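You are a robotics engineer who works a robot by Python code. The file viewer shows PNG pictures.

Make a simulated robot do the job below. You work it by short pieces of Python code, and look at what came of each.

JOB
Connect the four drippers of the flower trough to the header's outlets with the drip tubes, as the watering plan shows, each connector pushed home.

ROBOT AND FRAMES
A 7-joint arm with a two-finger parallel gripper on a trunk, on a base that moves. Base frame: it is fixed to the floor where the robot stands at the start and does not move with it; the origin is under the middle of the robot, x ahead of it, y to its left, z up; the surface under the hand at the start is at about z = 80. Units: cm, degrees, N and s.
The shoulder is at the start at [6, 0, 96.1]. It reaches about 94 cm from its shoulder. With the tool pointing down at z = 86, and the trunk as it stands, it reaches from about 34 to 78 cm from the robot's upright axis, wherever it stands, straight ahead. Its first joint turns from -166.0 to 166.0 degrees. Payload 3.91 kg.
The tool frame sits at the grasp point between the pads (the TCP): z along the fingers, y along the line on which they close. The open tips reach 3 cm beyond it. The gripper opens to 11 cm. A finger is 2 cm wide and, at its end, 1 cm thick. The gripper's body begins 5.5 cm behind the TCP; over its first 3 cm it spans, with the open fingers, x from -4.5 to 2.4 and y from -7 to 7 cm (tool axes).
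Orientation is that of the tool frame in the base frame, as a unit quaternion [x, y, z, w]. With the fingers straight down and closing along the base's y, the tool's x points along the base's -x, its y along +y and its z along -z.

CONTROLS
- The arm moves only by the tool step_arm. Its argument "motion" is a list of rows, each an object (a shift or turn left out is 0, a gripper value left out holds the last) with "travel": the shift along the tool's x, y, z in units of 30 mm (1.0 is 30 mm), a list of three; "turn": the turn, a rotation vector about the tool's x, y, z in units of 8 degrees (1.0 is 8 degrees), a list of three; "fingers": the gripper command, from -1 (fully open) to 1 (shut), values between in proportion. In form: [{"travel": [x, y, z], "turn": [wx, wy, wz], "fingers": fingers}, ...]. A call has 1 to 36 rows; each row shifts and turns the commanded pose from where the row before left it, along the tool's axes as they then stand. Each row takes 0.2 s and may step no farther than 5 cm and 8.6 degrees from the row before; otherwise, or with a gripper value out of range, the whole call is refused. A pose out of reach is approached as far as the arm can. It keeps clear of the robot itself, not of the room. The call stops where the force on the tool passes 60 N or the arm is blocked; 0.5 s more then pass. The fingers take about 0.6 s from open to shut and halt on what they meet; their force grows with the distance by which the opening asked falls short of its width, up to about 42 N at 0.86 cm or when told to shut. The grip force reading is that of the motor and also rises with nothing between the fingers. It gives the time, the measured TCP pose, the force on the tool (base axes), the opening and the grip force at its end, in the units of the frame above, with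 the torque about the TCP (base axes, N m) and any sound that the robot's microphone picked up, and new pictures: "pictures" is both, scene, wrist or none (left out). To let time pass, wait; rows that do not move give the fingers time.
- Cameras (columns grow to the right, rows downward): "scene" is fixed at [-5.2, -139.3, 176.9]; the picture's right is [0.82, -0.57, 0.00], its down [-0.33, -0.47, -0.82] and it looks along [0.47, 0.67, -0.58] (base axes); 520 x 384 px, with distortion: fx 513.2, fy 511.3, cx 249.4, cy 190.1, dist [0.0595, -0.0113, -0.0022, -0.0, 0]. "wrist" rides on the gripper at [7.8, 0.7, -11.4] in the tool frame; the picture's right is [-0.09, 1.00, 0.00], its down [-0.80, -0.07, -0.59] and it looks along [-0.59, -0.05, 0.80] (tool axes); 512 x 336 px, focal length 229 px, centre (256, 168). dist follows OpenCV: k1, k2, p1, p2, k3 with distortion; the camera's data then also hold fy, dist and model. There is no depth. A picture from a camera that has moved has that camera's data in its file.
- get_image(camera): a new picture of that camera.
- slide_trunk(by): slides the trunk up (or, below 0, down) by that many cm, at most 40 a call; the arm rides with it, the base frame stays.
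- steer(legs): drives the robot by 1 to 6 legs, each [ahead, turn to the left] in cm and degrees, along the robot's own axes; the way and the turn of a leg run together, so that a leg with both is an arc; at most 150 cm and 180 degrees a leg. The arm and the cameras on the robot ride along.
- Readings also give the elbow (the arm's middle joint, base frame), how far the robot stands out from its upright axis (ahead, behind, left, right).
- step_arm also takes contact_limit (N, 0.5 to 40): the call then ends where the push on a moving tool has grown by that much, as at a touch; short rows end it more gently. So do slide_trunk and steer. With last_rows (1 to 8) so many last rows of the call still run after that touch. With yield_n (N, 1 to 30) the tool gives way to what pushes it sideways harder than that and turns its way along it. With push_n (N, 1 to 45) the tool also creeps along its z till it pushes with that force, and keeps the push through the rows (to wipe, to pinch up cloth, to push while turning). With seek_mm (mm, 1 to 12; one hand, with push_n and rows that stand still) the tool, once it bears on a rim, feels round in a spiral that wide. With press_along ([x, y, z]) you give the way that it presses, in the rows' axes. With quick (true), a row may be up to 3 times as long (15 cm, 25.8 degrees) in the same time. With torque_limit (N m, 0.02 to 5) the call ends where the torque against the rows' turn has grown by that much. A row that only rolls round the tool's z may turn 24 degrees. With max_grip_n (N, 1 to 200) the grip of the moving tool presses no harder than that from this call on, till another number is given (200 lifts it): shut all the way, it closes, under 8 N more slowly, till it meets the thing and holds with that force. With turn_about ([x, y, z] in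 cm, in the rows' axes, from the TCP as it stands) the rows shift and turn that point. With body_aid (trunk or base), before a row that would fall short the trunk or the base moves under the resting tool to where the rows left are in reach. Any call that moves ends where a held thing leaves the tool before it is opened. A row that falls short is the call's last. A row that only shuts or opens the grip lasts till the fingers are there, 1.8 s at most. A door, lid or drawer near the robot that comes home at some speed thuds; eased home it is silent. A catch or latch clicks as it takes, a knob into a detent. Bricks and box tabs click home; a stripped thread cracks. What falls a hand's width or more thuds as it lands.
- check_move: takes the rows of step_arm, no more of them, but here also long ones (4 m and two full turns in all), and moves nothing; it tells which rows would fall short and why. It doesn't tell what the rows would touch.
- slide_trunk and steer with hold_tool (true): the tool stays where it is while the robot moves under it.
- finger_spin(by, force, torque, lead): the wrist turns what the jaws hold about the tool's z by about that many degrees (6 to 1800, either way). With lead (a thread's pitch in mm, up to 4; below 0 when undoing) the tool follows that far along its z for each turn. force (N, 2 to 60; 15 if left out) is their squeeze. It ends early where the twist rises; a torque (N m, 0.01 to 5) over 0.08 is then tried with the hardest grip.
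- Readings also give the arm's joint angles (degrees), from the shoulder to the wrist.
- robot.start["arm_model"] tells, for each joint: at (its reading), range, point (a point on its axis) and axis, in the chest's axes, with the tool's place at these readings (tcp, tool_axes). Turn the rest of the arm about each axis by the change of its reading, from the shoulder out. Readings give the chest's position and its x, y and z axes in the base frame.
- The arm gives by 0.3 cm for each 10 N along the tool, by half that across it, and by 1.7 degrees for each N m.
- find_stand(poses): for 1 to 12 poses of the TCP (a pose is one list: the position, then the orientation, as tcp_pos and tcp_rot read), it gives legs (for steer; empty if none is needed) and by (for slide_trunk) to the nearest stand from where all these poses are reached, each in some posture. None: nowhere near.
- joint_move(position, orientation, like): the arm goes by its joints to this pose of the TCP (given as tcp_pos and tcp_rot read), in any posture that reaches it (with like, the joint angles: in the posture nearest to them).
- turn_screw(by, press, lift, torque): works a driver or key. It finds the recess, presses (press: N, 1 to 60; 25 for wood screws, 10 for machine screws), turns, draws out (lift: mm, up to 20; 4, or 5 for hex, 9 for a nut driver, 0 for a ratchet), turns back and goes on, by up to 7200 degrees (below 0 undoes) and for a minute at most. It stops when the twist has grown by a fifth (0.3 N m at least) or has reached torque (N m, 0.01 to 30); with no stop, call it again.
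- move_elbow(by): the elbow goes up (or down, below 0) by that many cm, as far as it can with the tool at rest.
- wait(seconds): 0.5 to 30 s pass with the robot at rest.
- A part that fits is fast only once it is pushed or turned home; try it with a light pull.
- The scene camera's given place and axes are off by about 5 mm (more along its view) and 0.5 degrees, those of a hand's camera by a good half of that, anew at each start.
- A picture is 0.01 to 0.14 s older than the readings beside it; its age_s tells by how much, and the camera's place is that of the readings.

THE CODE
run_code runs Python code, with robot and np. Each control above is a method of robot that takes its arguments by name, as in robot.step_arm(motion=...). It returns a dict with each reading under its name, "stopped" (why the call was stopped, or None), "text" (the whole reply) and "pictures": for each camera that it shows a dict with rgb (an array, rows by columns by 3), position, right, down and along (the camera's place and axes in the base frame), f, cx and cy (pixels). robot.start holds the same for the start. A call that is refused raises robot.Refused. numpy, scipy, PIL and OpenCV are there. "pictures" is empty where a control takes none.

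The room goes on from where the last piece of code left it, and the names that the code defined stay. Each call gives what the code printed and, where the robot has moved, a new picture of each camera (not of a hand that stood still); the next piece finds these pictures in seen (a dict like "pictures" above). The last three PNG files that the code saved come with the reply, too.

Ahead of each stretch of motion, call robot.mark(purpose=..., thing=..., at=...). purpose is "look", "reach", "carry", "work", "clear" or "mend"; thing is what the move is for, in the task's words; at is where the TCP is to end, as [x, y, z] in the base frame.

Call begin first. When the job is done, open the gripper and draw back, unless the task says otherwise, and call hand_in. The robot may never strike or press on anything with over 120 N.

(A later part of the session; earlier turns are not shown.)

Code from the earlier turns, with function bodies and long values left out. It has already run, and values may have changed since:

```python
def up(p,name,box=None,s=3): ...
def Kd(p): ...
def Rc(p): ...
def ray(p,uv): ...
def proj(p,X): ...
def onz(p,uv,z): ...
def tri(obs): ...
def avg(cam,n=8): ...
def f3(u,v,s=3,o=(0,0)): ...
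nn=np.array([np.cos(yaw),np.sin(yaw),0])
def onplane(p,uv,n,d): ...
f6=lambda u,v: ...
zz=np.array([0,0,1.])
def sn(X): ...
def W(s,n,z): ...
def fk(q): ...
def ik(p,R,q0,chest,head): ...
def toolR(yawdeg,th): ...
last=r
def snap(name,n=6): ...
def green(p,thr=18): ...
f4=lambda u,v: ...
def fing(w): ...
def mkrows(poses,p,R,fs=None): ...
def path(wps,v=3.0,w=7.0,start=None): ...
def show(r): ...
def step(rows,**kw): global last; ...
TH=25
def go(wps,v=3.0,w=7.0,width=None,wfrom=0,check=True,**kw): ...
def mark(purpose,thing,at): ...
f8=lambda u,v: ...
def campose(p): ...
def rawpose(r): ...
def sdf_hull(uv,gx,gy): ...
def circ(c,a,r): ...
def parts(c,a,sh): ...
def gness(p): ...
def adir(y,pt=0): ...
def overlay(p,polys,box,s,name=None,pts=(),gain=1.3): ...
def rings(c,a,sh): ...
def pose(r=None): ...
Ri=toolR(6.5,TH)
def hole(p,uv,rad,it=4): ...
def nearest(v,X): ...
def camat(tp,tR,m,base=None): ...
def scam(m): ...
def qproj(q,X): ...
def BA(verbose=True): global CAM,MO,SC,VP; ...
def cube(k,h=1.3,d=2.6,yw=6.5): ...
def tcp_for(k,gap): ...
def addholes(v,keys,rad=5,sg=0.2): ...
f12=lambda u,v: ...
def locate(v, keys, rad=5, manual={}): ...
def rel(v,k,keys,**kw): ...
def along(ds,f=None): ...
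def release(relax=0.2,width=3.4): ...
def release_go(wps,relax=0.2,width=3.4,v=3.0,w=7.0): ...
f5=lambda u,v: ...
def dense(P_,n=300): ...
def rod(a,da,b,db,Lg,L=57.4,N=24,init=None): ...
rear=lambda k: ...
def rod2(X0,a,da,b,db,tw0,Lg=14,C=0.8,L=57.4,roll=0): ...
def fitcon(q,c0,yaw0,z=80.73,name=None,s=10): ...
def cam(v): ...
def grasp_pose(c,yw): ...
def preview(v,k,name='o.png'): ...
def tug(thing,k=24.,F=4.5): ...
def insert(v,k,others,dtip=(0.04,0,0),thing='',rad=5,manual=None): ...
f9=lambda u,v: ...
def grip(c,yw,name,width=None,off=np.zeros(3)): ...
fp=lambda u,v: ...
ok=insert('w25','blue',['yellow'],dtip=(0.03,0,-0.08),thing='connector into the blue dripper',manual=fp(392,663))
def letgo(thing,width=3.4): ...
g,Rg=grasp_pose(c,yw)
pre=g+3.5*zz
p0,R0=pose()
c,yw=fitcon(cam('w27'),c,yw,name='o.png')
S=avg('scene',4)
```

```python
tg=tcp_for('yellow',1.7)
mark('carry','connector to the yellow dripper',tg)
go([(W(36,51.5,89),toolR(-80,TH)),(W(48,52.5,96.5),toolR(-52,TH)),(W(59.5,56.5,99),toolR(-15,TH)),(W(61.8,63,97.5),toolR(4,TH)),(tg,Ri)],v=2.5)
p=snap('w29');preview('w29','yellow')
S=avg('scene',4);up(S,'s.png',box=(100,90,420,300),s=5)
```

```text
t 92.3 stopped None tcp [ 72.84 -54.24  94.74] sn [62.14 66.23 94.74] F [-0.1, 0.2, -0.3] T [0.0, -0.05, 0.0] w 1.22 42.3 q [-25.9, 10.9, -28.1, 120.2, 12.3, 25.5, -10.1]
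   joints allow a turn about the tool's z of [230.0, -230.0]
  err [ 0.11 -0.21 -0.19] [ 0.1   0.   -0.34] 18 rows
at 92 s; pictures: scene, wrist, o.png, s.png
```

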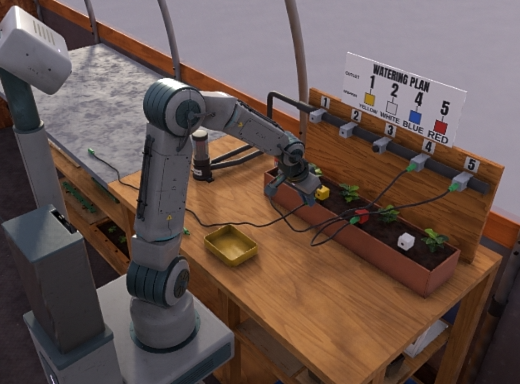

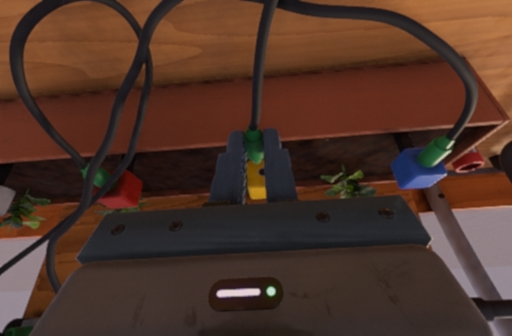

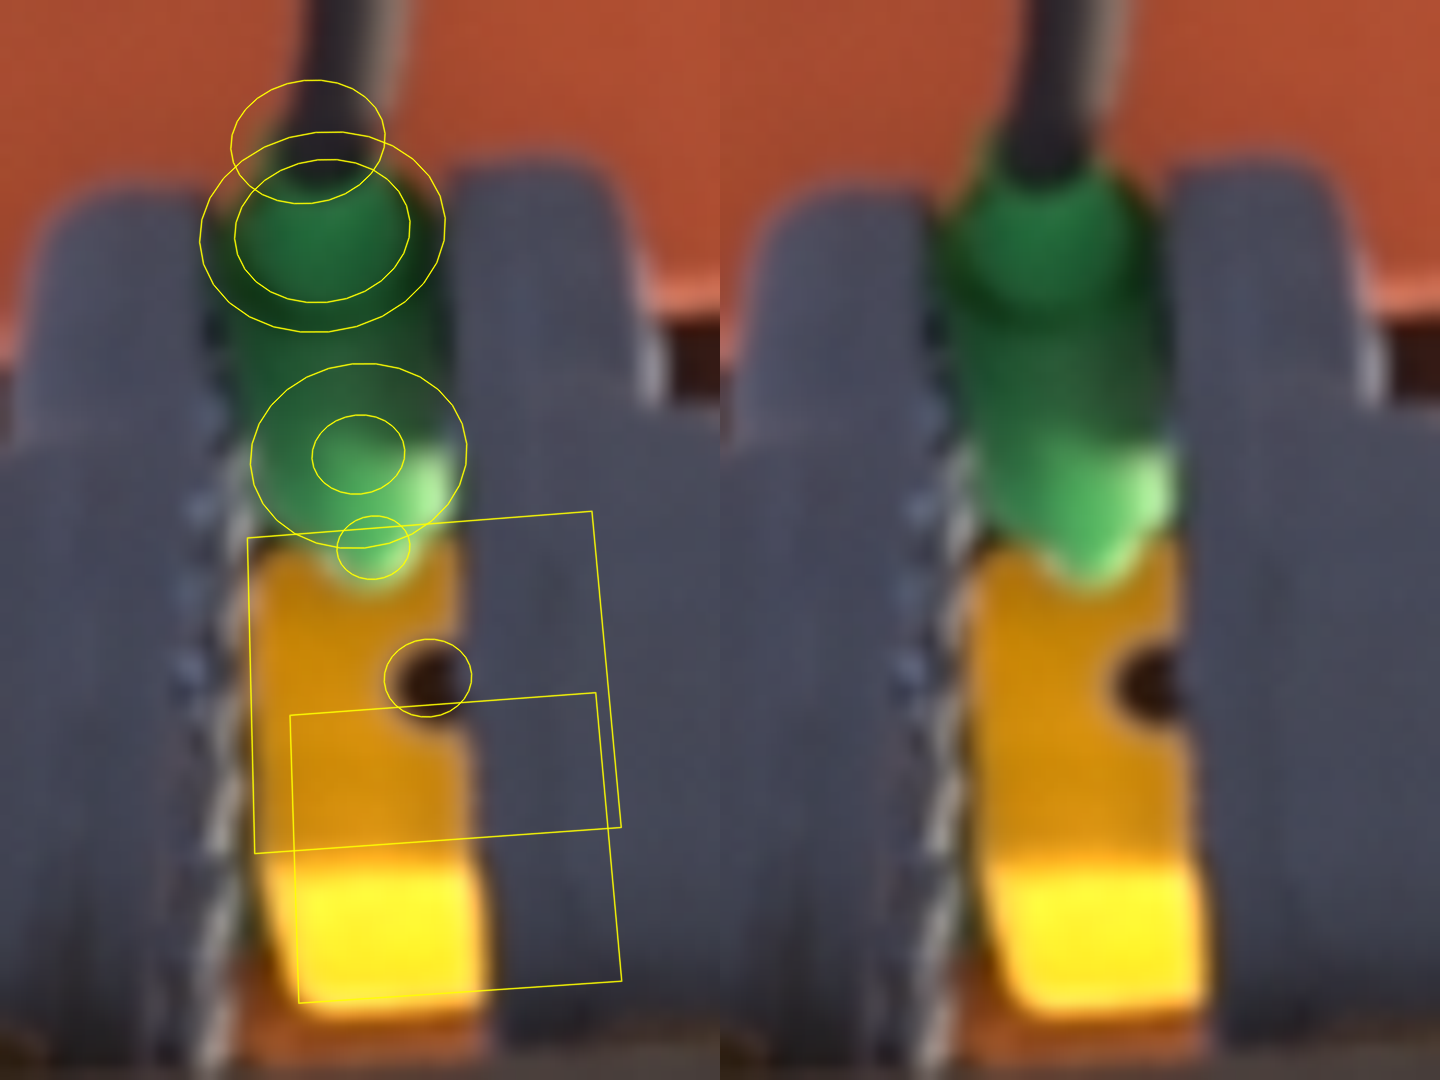

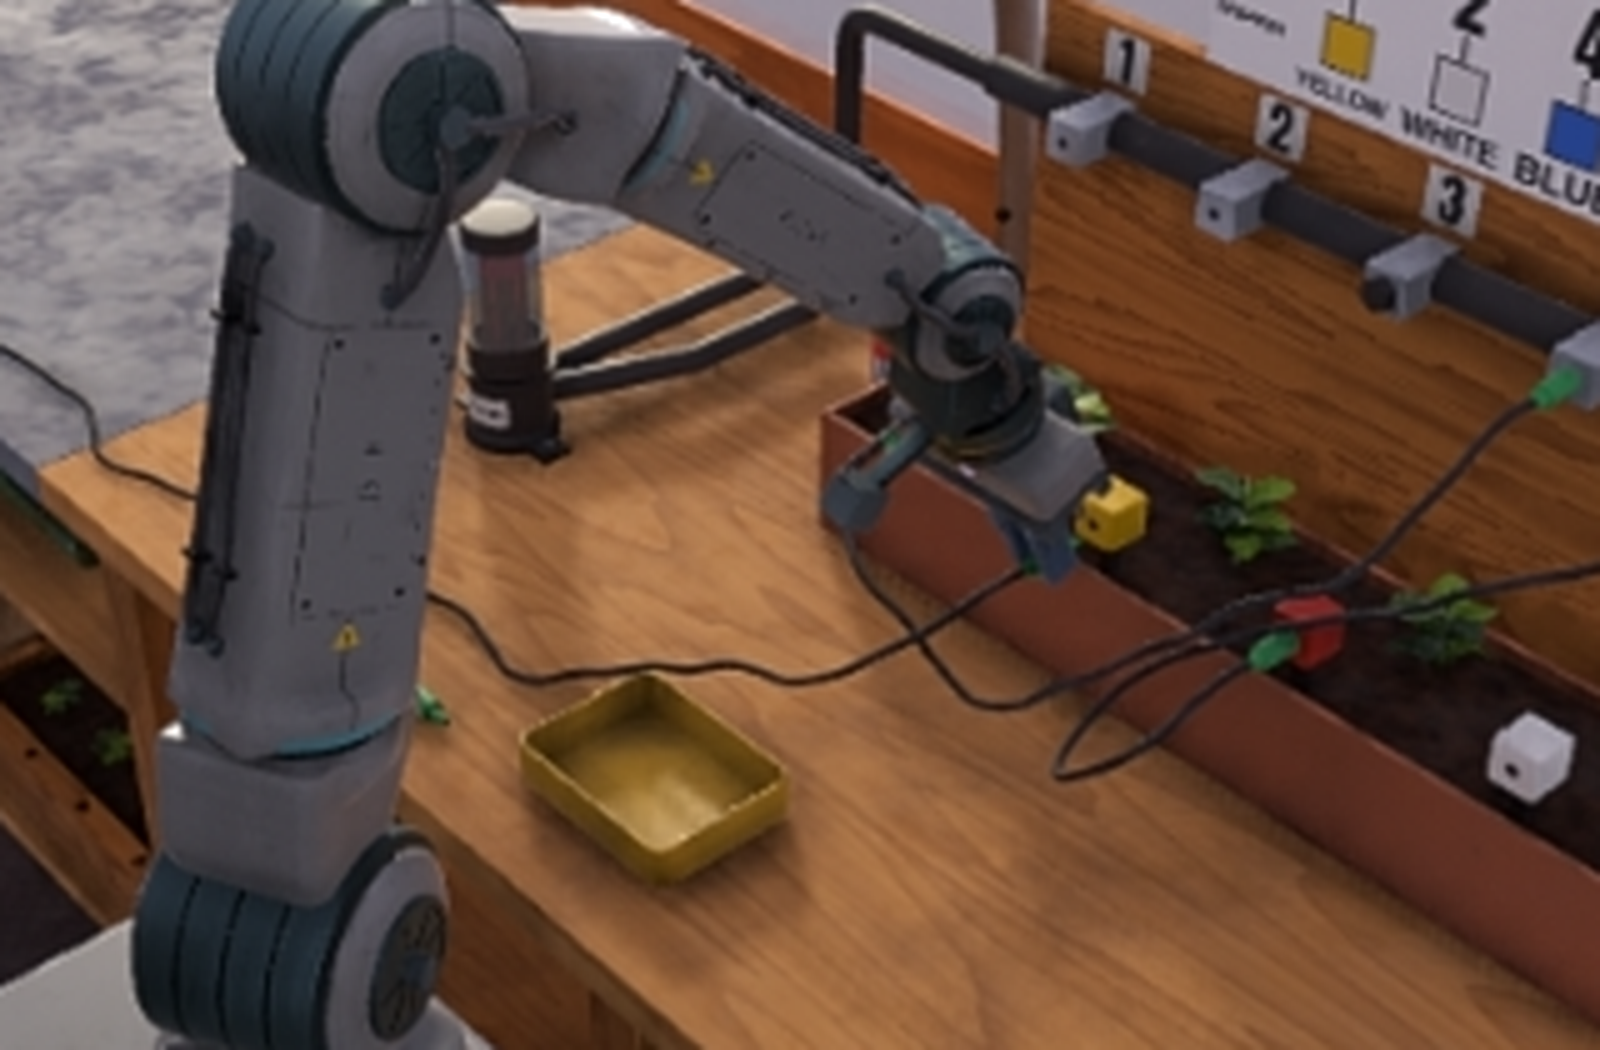

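```python
ok=insert('w29','yellow',[],dtip=(0.04,0.05,0.06),thing='connector into the yellow dripper',manual=fp(441,687));print(ok)
p=snap('w30');preview('w30','yellow')
if ok=='snap' and (last['stopped'] or -np.array(last['wrist_force'])@nn>9): tug('connector in the yellow dripper',k=21)
```

```text
hole - tip [-0.37  1.6   0.19]
t 95.5 stopped None tcp [ 75.59 -53.71  95.09] sn [61.92 69.02 95.09] F [-14.4, -4.0, -1.7] T [-0.1, 0.38, -0.09] w 1.22 41.8 q [-24.3, 15.2, -26.8, 113.9, 14.1, 28.9, -10.9]
   joints allow a turn about the tool's z of [220.0, -230.0]
   heard snap
depth [0.07 1.2  0.09]
snap
t 96.4 stopped None tcp [ 75.55 -53.71  95.04] sn [61.92 68.98 95.04] F [1.5, -2.8, -1.4] T [-0.09, 0.03, -0.11] w 1.22 42.0 q [-24.6, 14.6, -26.9, 115.0, 13.9, 27.4, -10.6]
   mean force [1.61, -2.92, -2.57]
   joints allow a turn about the tool's z of [230.0, -230.0]
pull 1.3 moved 0.02
at 96 s; pictures: scene, wrist, o.png
```

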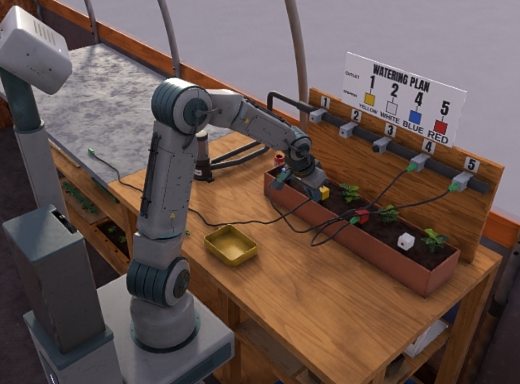

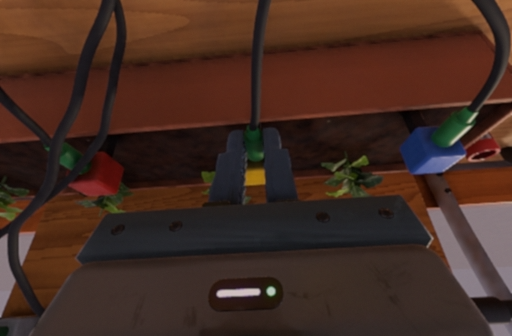

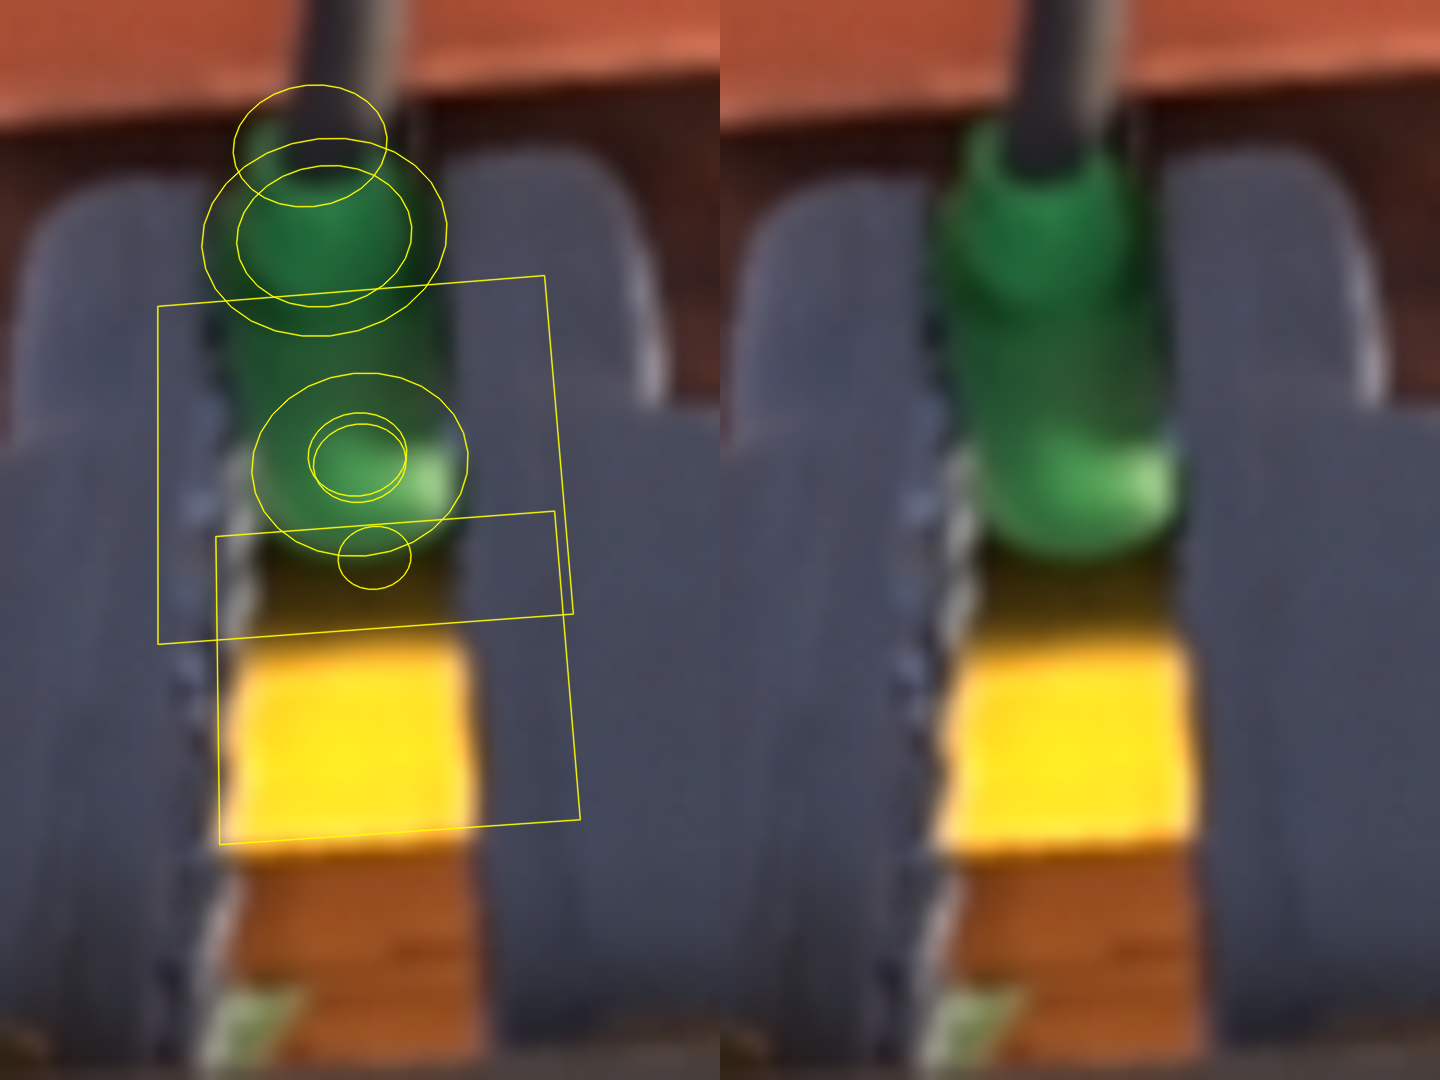

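```python
p0=pose()[0];r=step(along([-0.2,0,0]));f=np.array(r['mean force'])@nn;print(f,(pose()[0]-p0)@nn)
assert f>2.8
letgo('connector in the yellow dripper')
p0,R0=pose()
mark('reach','free connector of the yellow dripper\'s tube',W(18,48,83.3))
go([(p0-1.4*nn+3.2*zz,Ri),(W(43,57,102),toolR(45,TH)),(W(20.5,48,94),toolR(92,TH))],v=3.2)
p=snap('w31');up(p,'w.png',s=3);q=cam('w31')
for cc,st in green(q): print(cc,st,sn(onz(q,cc,80.75)))
```

```text
t 97.1 stopped None tcp [ 75.61 -53.58  94.91] sn [61.79 69.06 94.91] F [8.2, -3.0, -4.7] T [-0.08, -0.02, -0.14] w 1.22 42.1 q [-24.7, 14.3, -26.9, 115.4, 13.7, 26.9, -10.4]
   mean force [9.32, -2.49, -4.63]
   joints allow a turn about the tool's z of [230.0, -230.0]
8.978213692623708 -0.06335678390942175
t 97.8 stopped None tcp [ 75.46 -53.55  94.88] sn [61.75 68.91 94.88] F [0.5, -0.5, 0.3] T [0.01, 0.0, 0.02] w 3.42 0.1 q [-23.7, 14.7, -26.2, 115.0, 14.9, 27.4, -11.9]
   joints allow a turn about the tool's z of [230.0, -230.0]
t 101.6 stopped None tcp [ 50.03 -14.62  93.77] sn [20.19 48.05 93.77] F [0.4, -0.2, -0.4] T [0.01, -0.01, 0.01] w 3.42 0.0 q [-49.0, 17.3, 0.2, 111.4, 25.7, 33.6, -55.6]
   joints allow a turn about the tool's z of [250.0, -190.0]
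  err [ 0.05  0.31 -0.33] [-0.47 -0.33 -0.15] 17 rows
[266.24  80.28] [260  66  14  32 292] [15.41 47.19 80.75]
[333.45 191.86] [330 189   7   6  29] [-18.69  35.71  80.75]
[270.34 290.85] [266 286  10  11  59] [-2557.8    314.14    80.75]
at 102 s; pictures: scene, wrist, w.png
```

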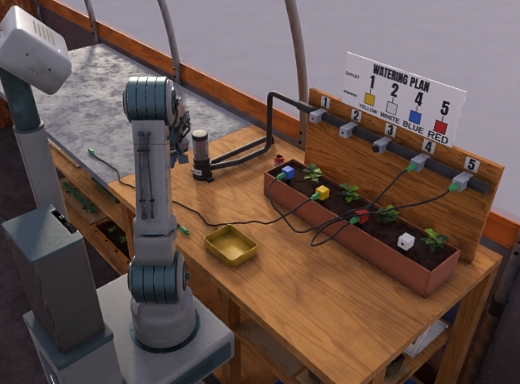

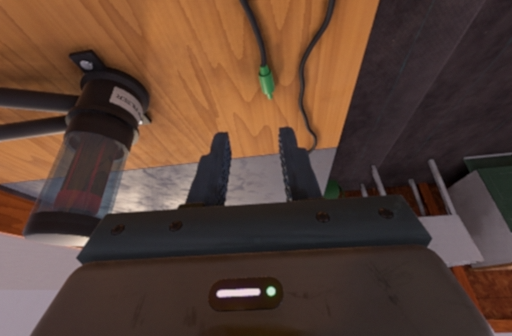

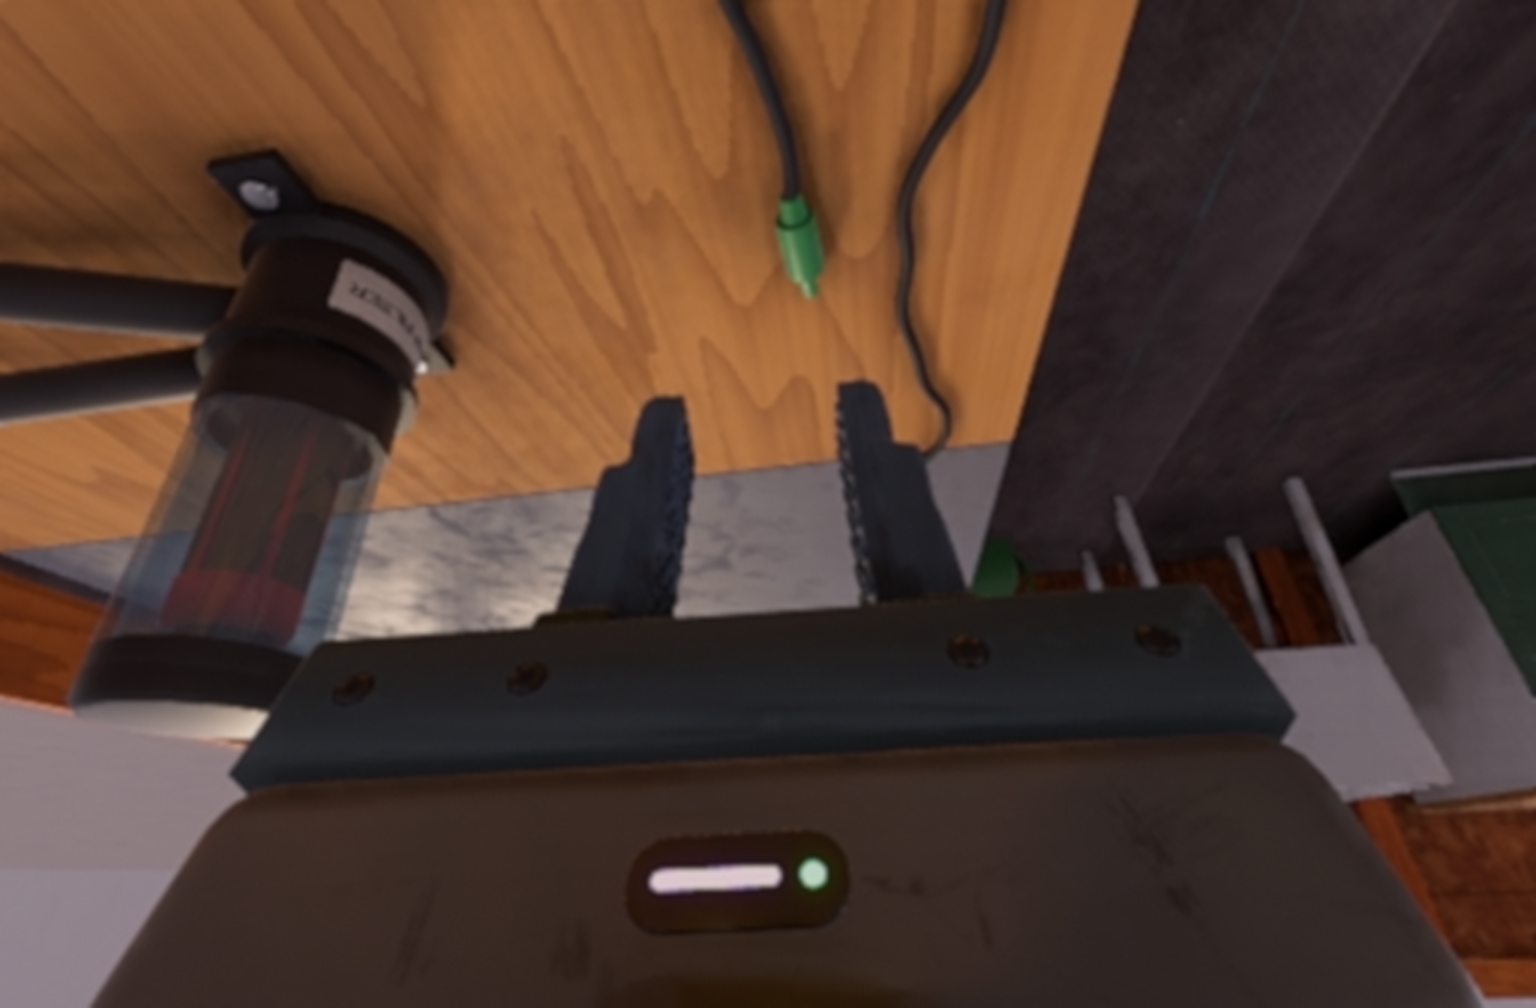

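```python
c,yw=fitcon(q,W(16.6,47.3,80.7),100);print(sn(c),yw,sn(onz(q,f3(905,215),80.3)))
assert abs(yw-100)<12
g,Rg=grasp_pose(c-0.25*adir(yw),yw);pre=g+3.0*zz
go([(pre,Rg)],v=2.5,width=3.0)
p=snap('w32');c,yw=fitcon(cam('w32'),c,yw,name='w.png');print(sn(c),yw)
assert abs(yw-100)<12 and np.linalg.norm(c[:2]-g[:2])<1
grip(c,yw,'w33',off=-0.05*adir(yw))
```

```text
[16.4  47.22 80.73] 99.5789807983501 [15.49 43.43 80.3 ]
t 103.0 stopped None tcp [ 49.01 -11.53  86.36] sn [17.   47.39 86.36] F [0.3, -0.1, -0.1] T [0.02, -0.04, 0.02] w 3.02 0.0 q [-46.5, 27.5, 5.5, 110.0, 31.9, 27.1, -68.6]
   joints allow a turn about the tool's z of [270.0, -180.0]
  err [ 0.21 -0.17  0.1 ] [ 0.14  0.04 -0.14] 4 rows
[16.3  47.09 80.73] 99.68151453912851
t 104.9 stopped None tcp [ 48.51 -11.42  82.98] sn [16.84 46.91 82.98] F [0.5, 0.4, -0.6] T [-0.02, -0.03, -0.01] w 3.02 0.0 q [-45.0, 30.9, 8.2, 111.0, 33.5, 22.8, -71.2]
   joints allow a turn about the tool's z of [270.0, -190.0]
t 105.5 stopped None tcp [ 48.52 -11.4   82.96] sn [16.82 46.92 82.96] F [-0.3, 0.3, 0.2] T [0.0, -0.01, -0.01] w 1.21 41.6 q [-45.0, 30.9, 8.2, 111.0, 33.4, 22.8, -71.2]
   mean force [-0.02, 0.0, 0.06]
   joints allow a turn about the tool's z of [270.0, -190.0]
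at [16.75 46.83 83.07] wanted [16.74 47.12 83.5 ]
at 106 s; pictures: scene, wrist, w.png, o.png
```

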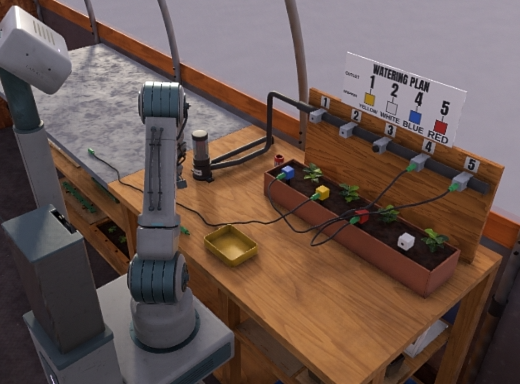

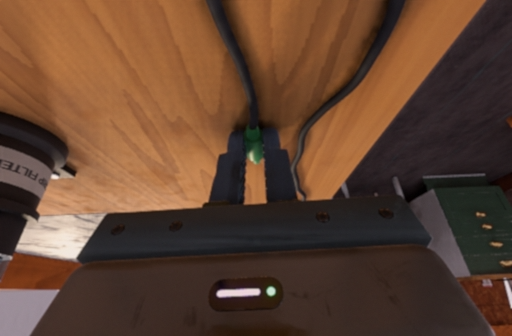

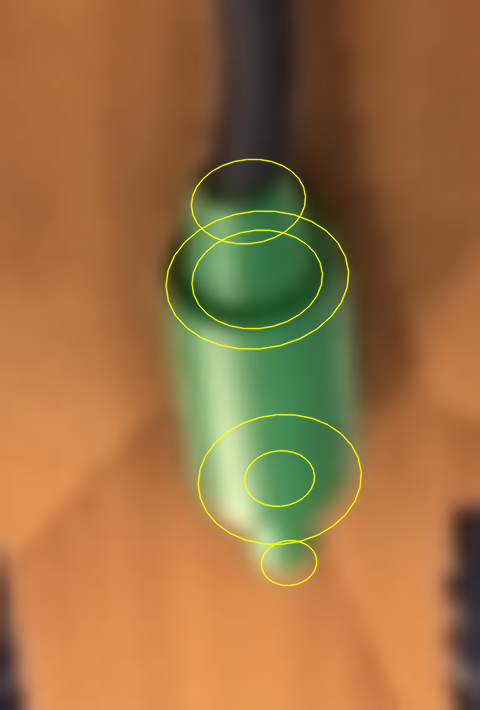

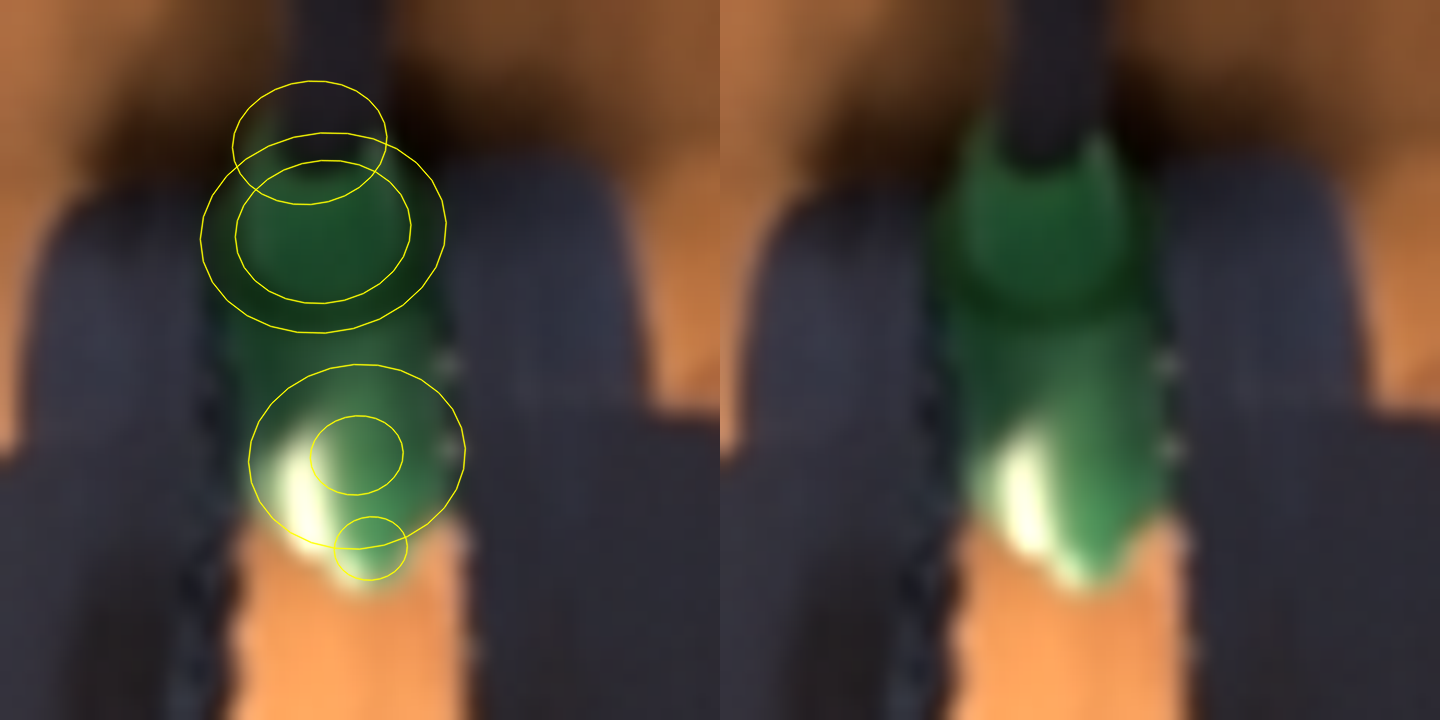

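```python
tg=tcp_for('o1',1.75)-0.05*zz
mark('carry','connector to outlet 1',tg)
go([(W(19,48,91),toolR(96,TH)),(W(29,57,103),toolR(60,TH)),(W(41.5,72,108.5),toolR(18,TH)),(tg,Ri)],v=2.8)
p=snap('w34');preview('w34','o1')
S=avg('scene',4);up(S,'s.png',box=(160,70,480,280),s=5)
```

```text
t 110.3 stopped None tcp [ 85.43 -35.38 107.51] sn [ 44.82  80.88 107.51] F [0.4, -0.5, -0.1] T [0.0, -0.03, 0.0] w 1.21 41.8 q [-35.7, 31.5, -29.4, 69.3, 11.0, 58.2, 9.7]
   joints allow a turn about the tool's z of [180.0, -200.0]
  err [ 0.14 -0.2   0.15] [ 0.18  0.04 -0.04] 21 rows
at 111 s; pictures: scene, wrist, o.png, s.png
```

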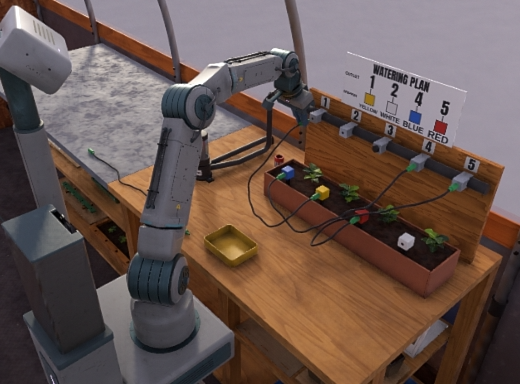

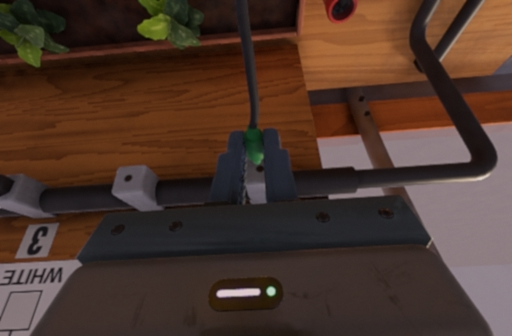

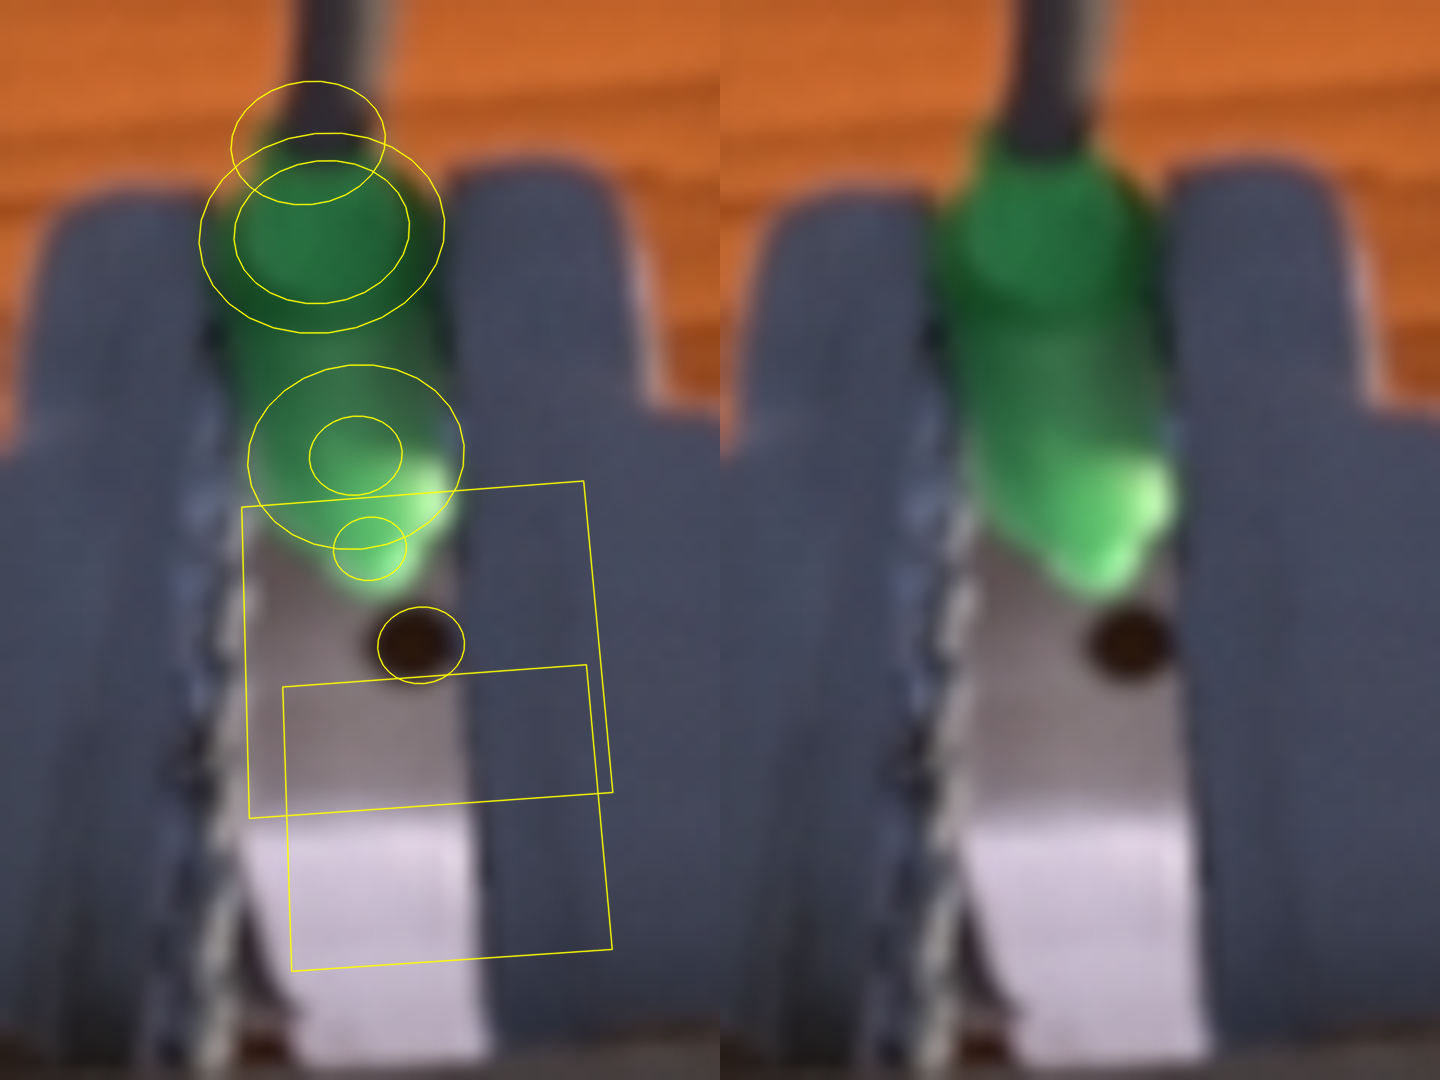

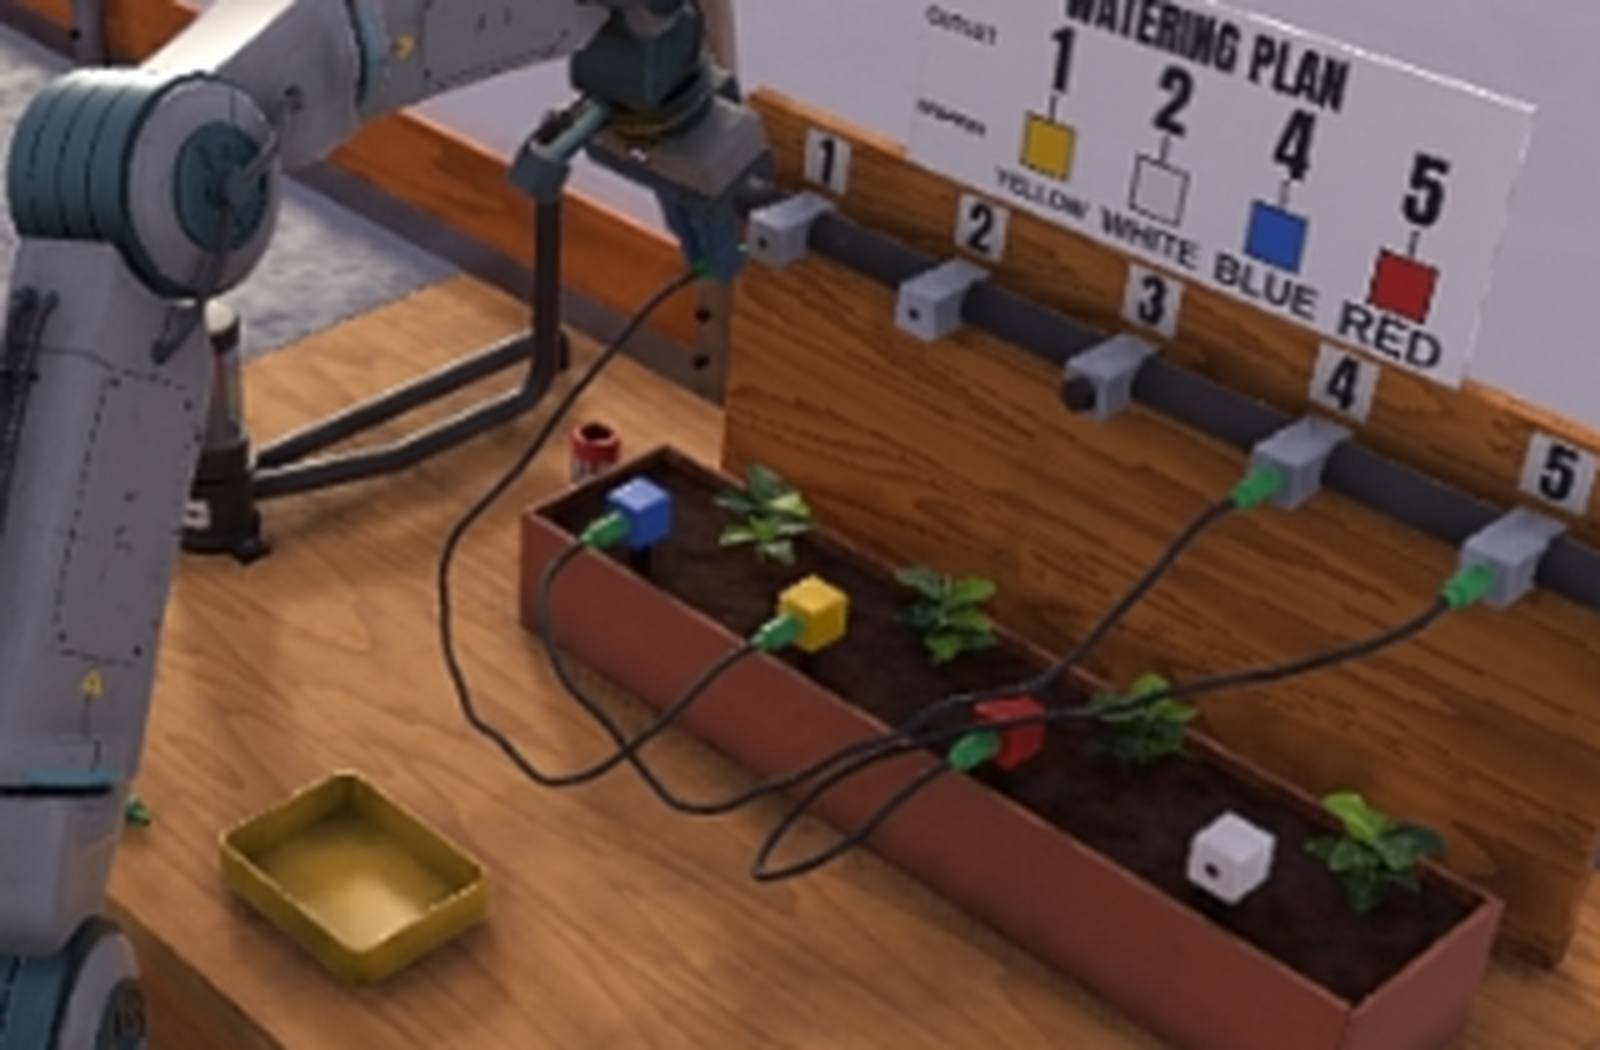

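```python
ok=insert('w34','o1',['o2'],dtip=(0.01,0.1,0.1),thing='connector into outlet 1',manual=fp(412,645));print(ok)
p=snap('w35');preview('w35','o1');rel('w35','o1',['o2'])
if ok=='snap' and (last['stopped'] or -np.array(last['wrist_force'])@nn>9): tug('connector in outlet 1',k=20)
```

```text
o2 [127.99 177.7 ] [-0.5  0.1]
hole - tip [-0.16  1.52 -0.2 ]
t 114.4 stopped None tcp [ 88.28 -34.85 107.48] sn [ 44.62  83.77 107.48] F [-14.9, -3.0, -0.7] T [-0.1, 0.44, -0.08] w 1.21 41.5 q [-31.4, 37.6, -27.8, 58.8, 13.0, 63.5, 8.9]
   joints allow a turn about the tool's z of [180.0, -200.0]
   heard snap
depth [-0.01  1.33  0.16]
snap
w35 tip - hole [-0.07  1.22 -0.04] vs reading [0.   1.23 0.07]
t 115.3 stopped None tcp [ 88.34 -34.87 107.39] sn [ 44.65  83.82 107.39] F [4.2, -0.2, 1.6] T [-0.03, -0.12, -0.05] w 1.21 42.1 q [-32.6, 36.1, -28.2, 61.7, 12.4, 60.5, 9.2]
   mean force [4.53, 0.96, 1.52]
   joints allow a turn about the tool's z of [180.0, -200.0]
pull 4.6 moved 0.03
at 115 s; pictures: scene, wrist, o.png
```

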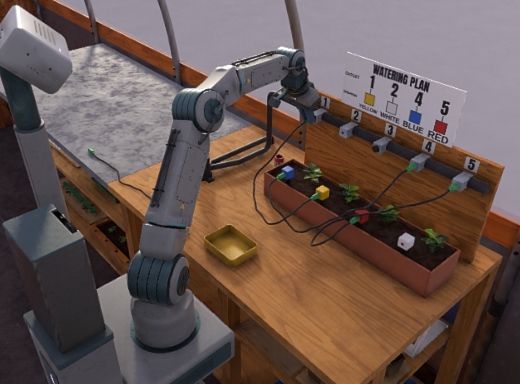

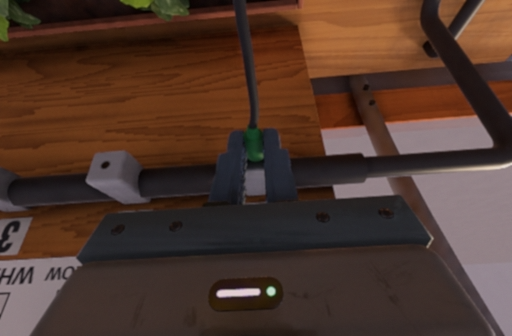

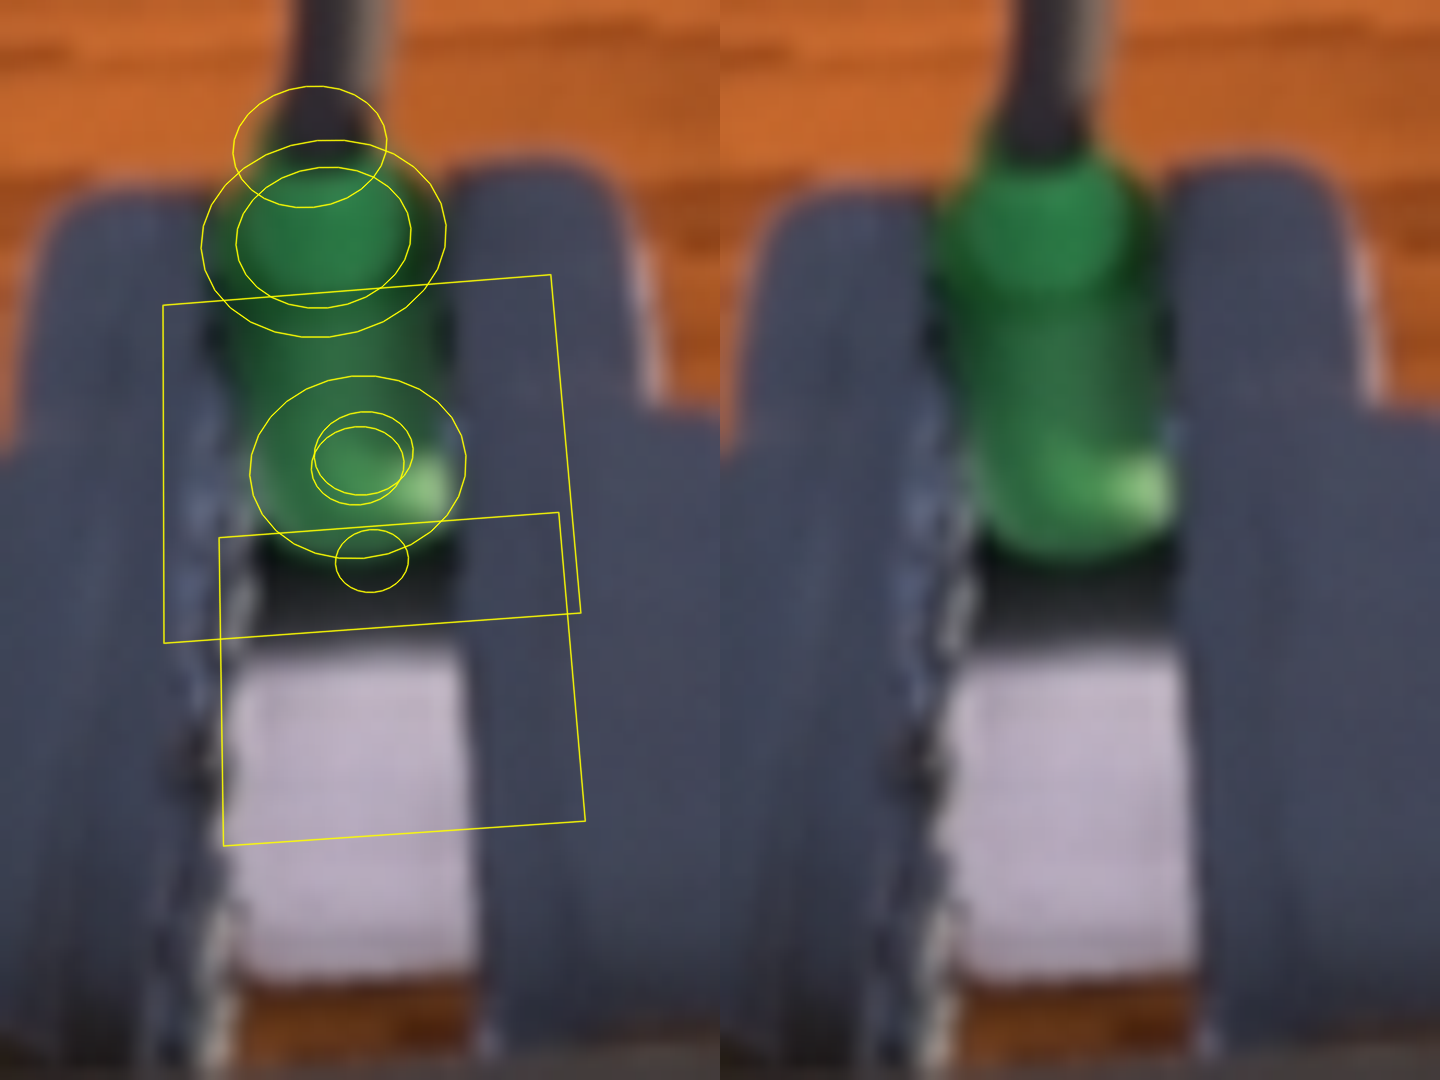

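```python
c,yw=fitcon(cam('w27'),W(36.1,41.9,80.7),-84);print(sn(c),yw)
c2,yw2=fitcon(cam('w28'),c,yw);print(sn(c2),yw2);c=(c+c2)/2;yw=(yw+yw2)/2
assert abs(yw+84)<10 and np.linalg.norm(sn(c)-[36.1,41.9,80.7])<1
g,Rg=grasp_pose(c-0.2*adir(yw),yw);pre=g+3.2*zz
letgo('connector in outlet 1')
p0,R0=pose()
mark('reach','right connector of the last drip tube',g)
go([(p0-1.5*nn+3.2*zz,Ri),(W(39,60,107),toolR(-30,TH)),(W(36,44,94),toolR(yw+10,TH)),(pre,Rg)],v=3.3)
p=snap('w36');c,yw=fitcon(cam('w36'),c,yw,name='o.png');print(sn(c),yw)
S=avg('scene',4);up(S,'s.png',box=(200,90,480,300),s=5)
```

```text
[36.05 41.92 80.73] -87.31086691100909
[36.06 41.87 80.73] -88.60965238801958
t 116.0 stopped None tcp [ 88.14 -34.65 107.29] sn [ 44.4   83.65 107.29] F [0.2, -0.5, 0.5] T [0.01, 0.0, 0.0] w 3.39 0.1 q [-32.7, 36.4, -28.3, 61.3, 12.1, 61.2, 9.4]
   joints allow a turn about the tool's z of [180.0, -200.0]
t 120.0 stopped None tcp [ 45.49 -31.02  86.63] sn [35.97 41.69 86.63] F [0.3, 0.1, 0.1] T [0.0, -0.03, 0.0] w 3.39 0.0 q [-92.8, 29.1, -45.7, 118.7, 6.0, 60.6, 137.8]
   joints allow a turn about the tool's z of [100.0, -360.0]
  err [-0.24 -0.3   0.14] [-0.08  0.02  0.08] 18 rows
[36.32 41.63 80.73] -85.00366002041633
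at 120 s; pictures: scene, wrist, o.png, s.png
```

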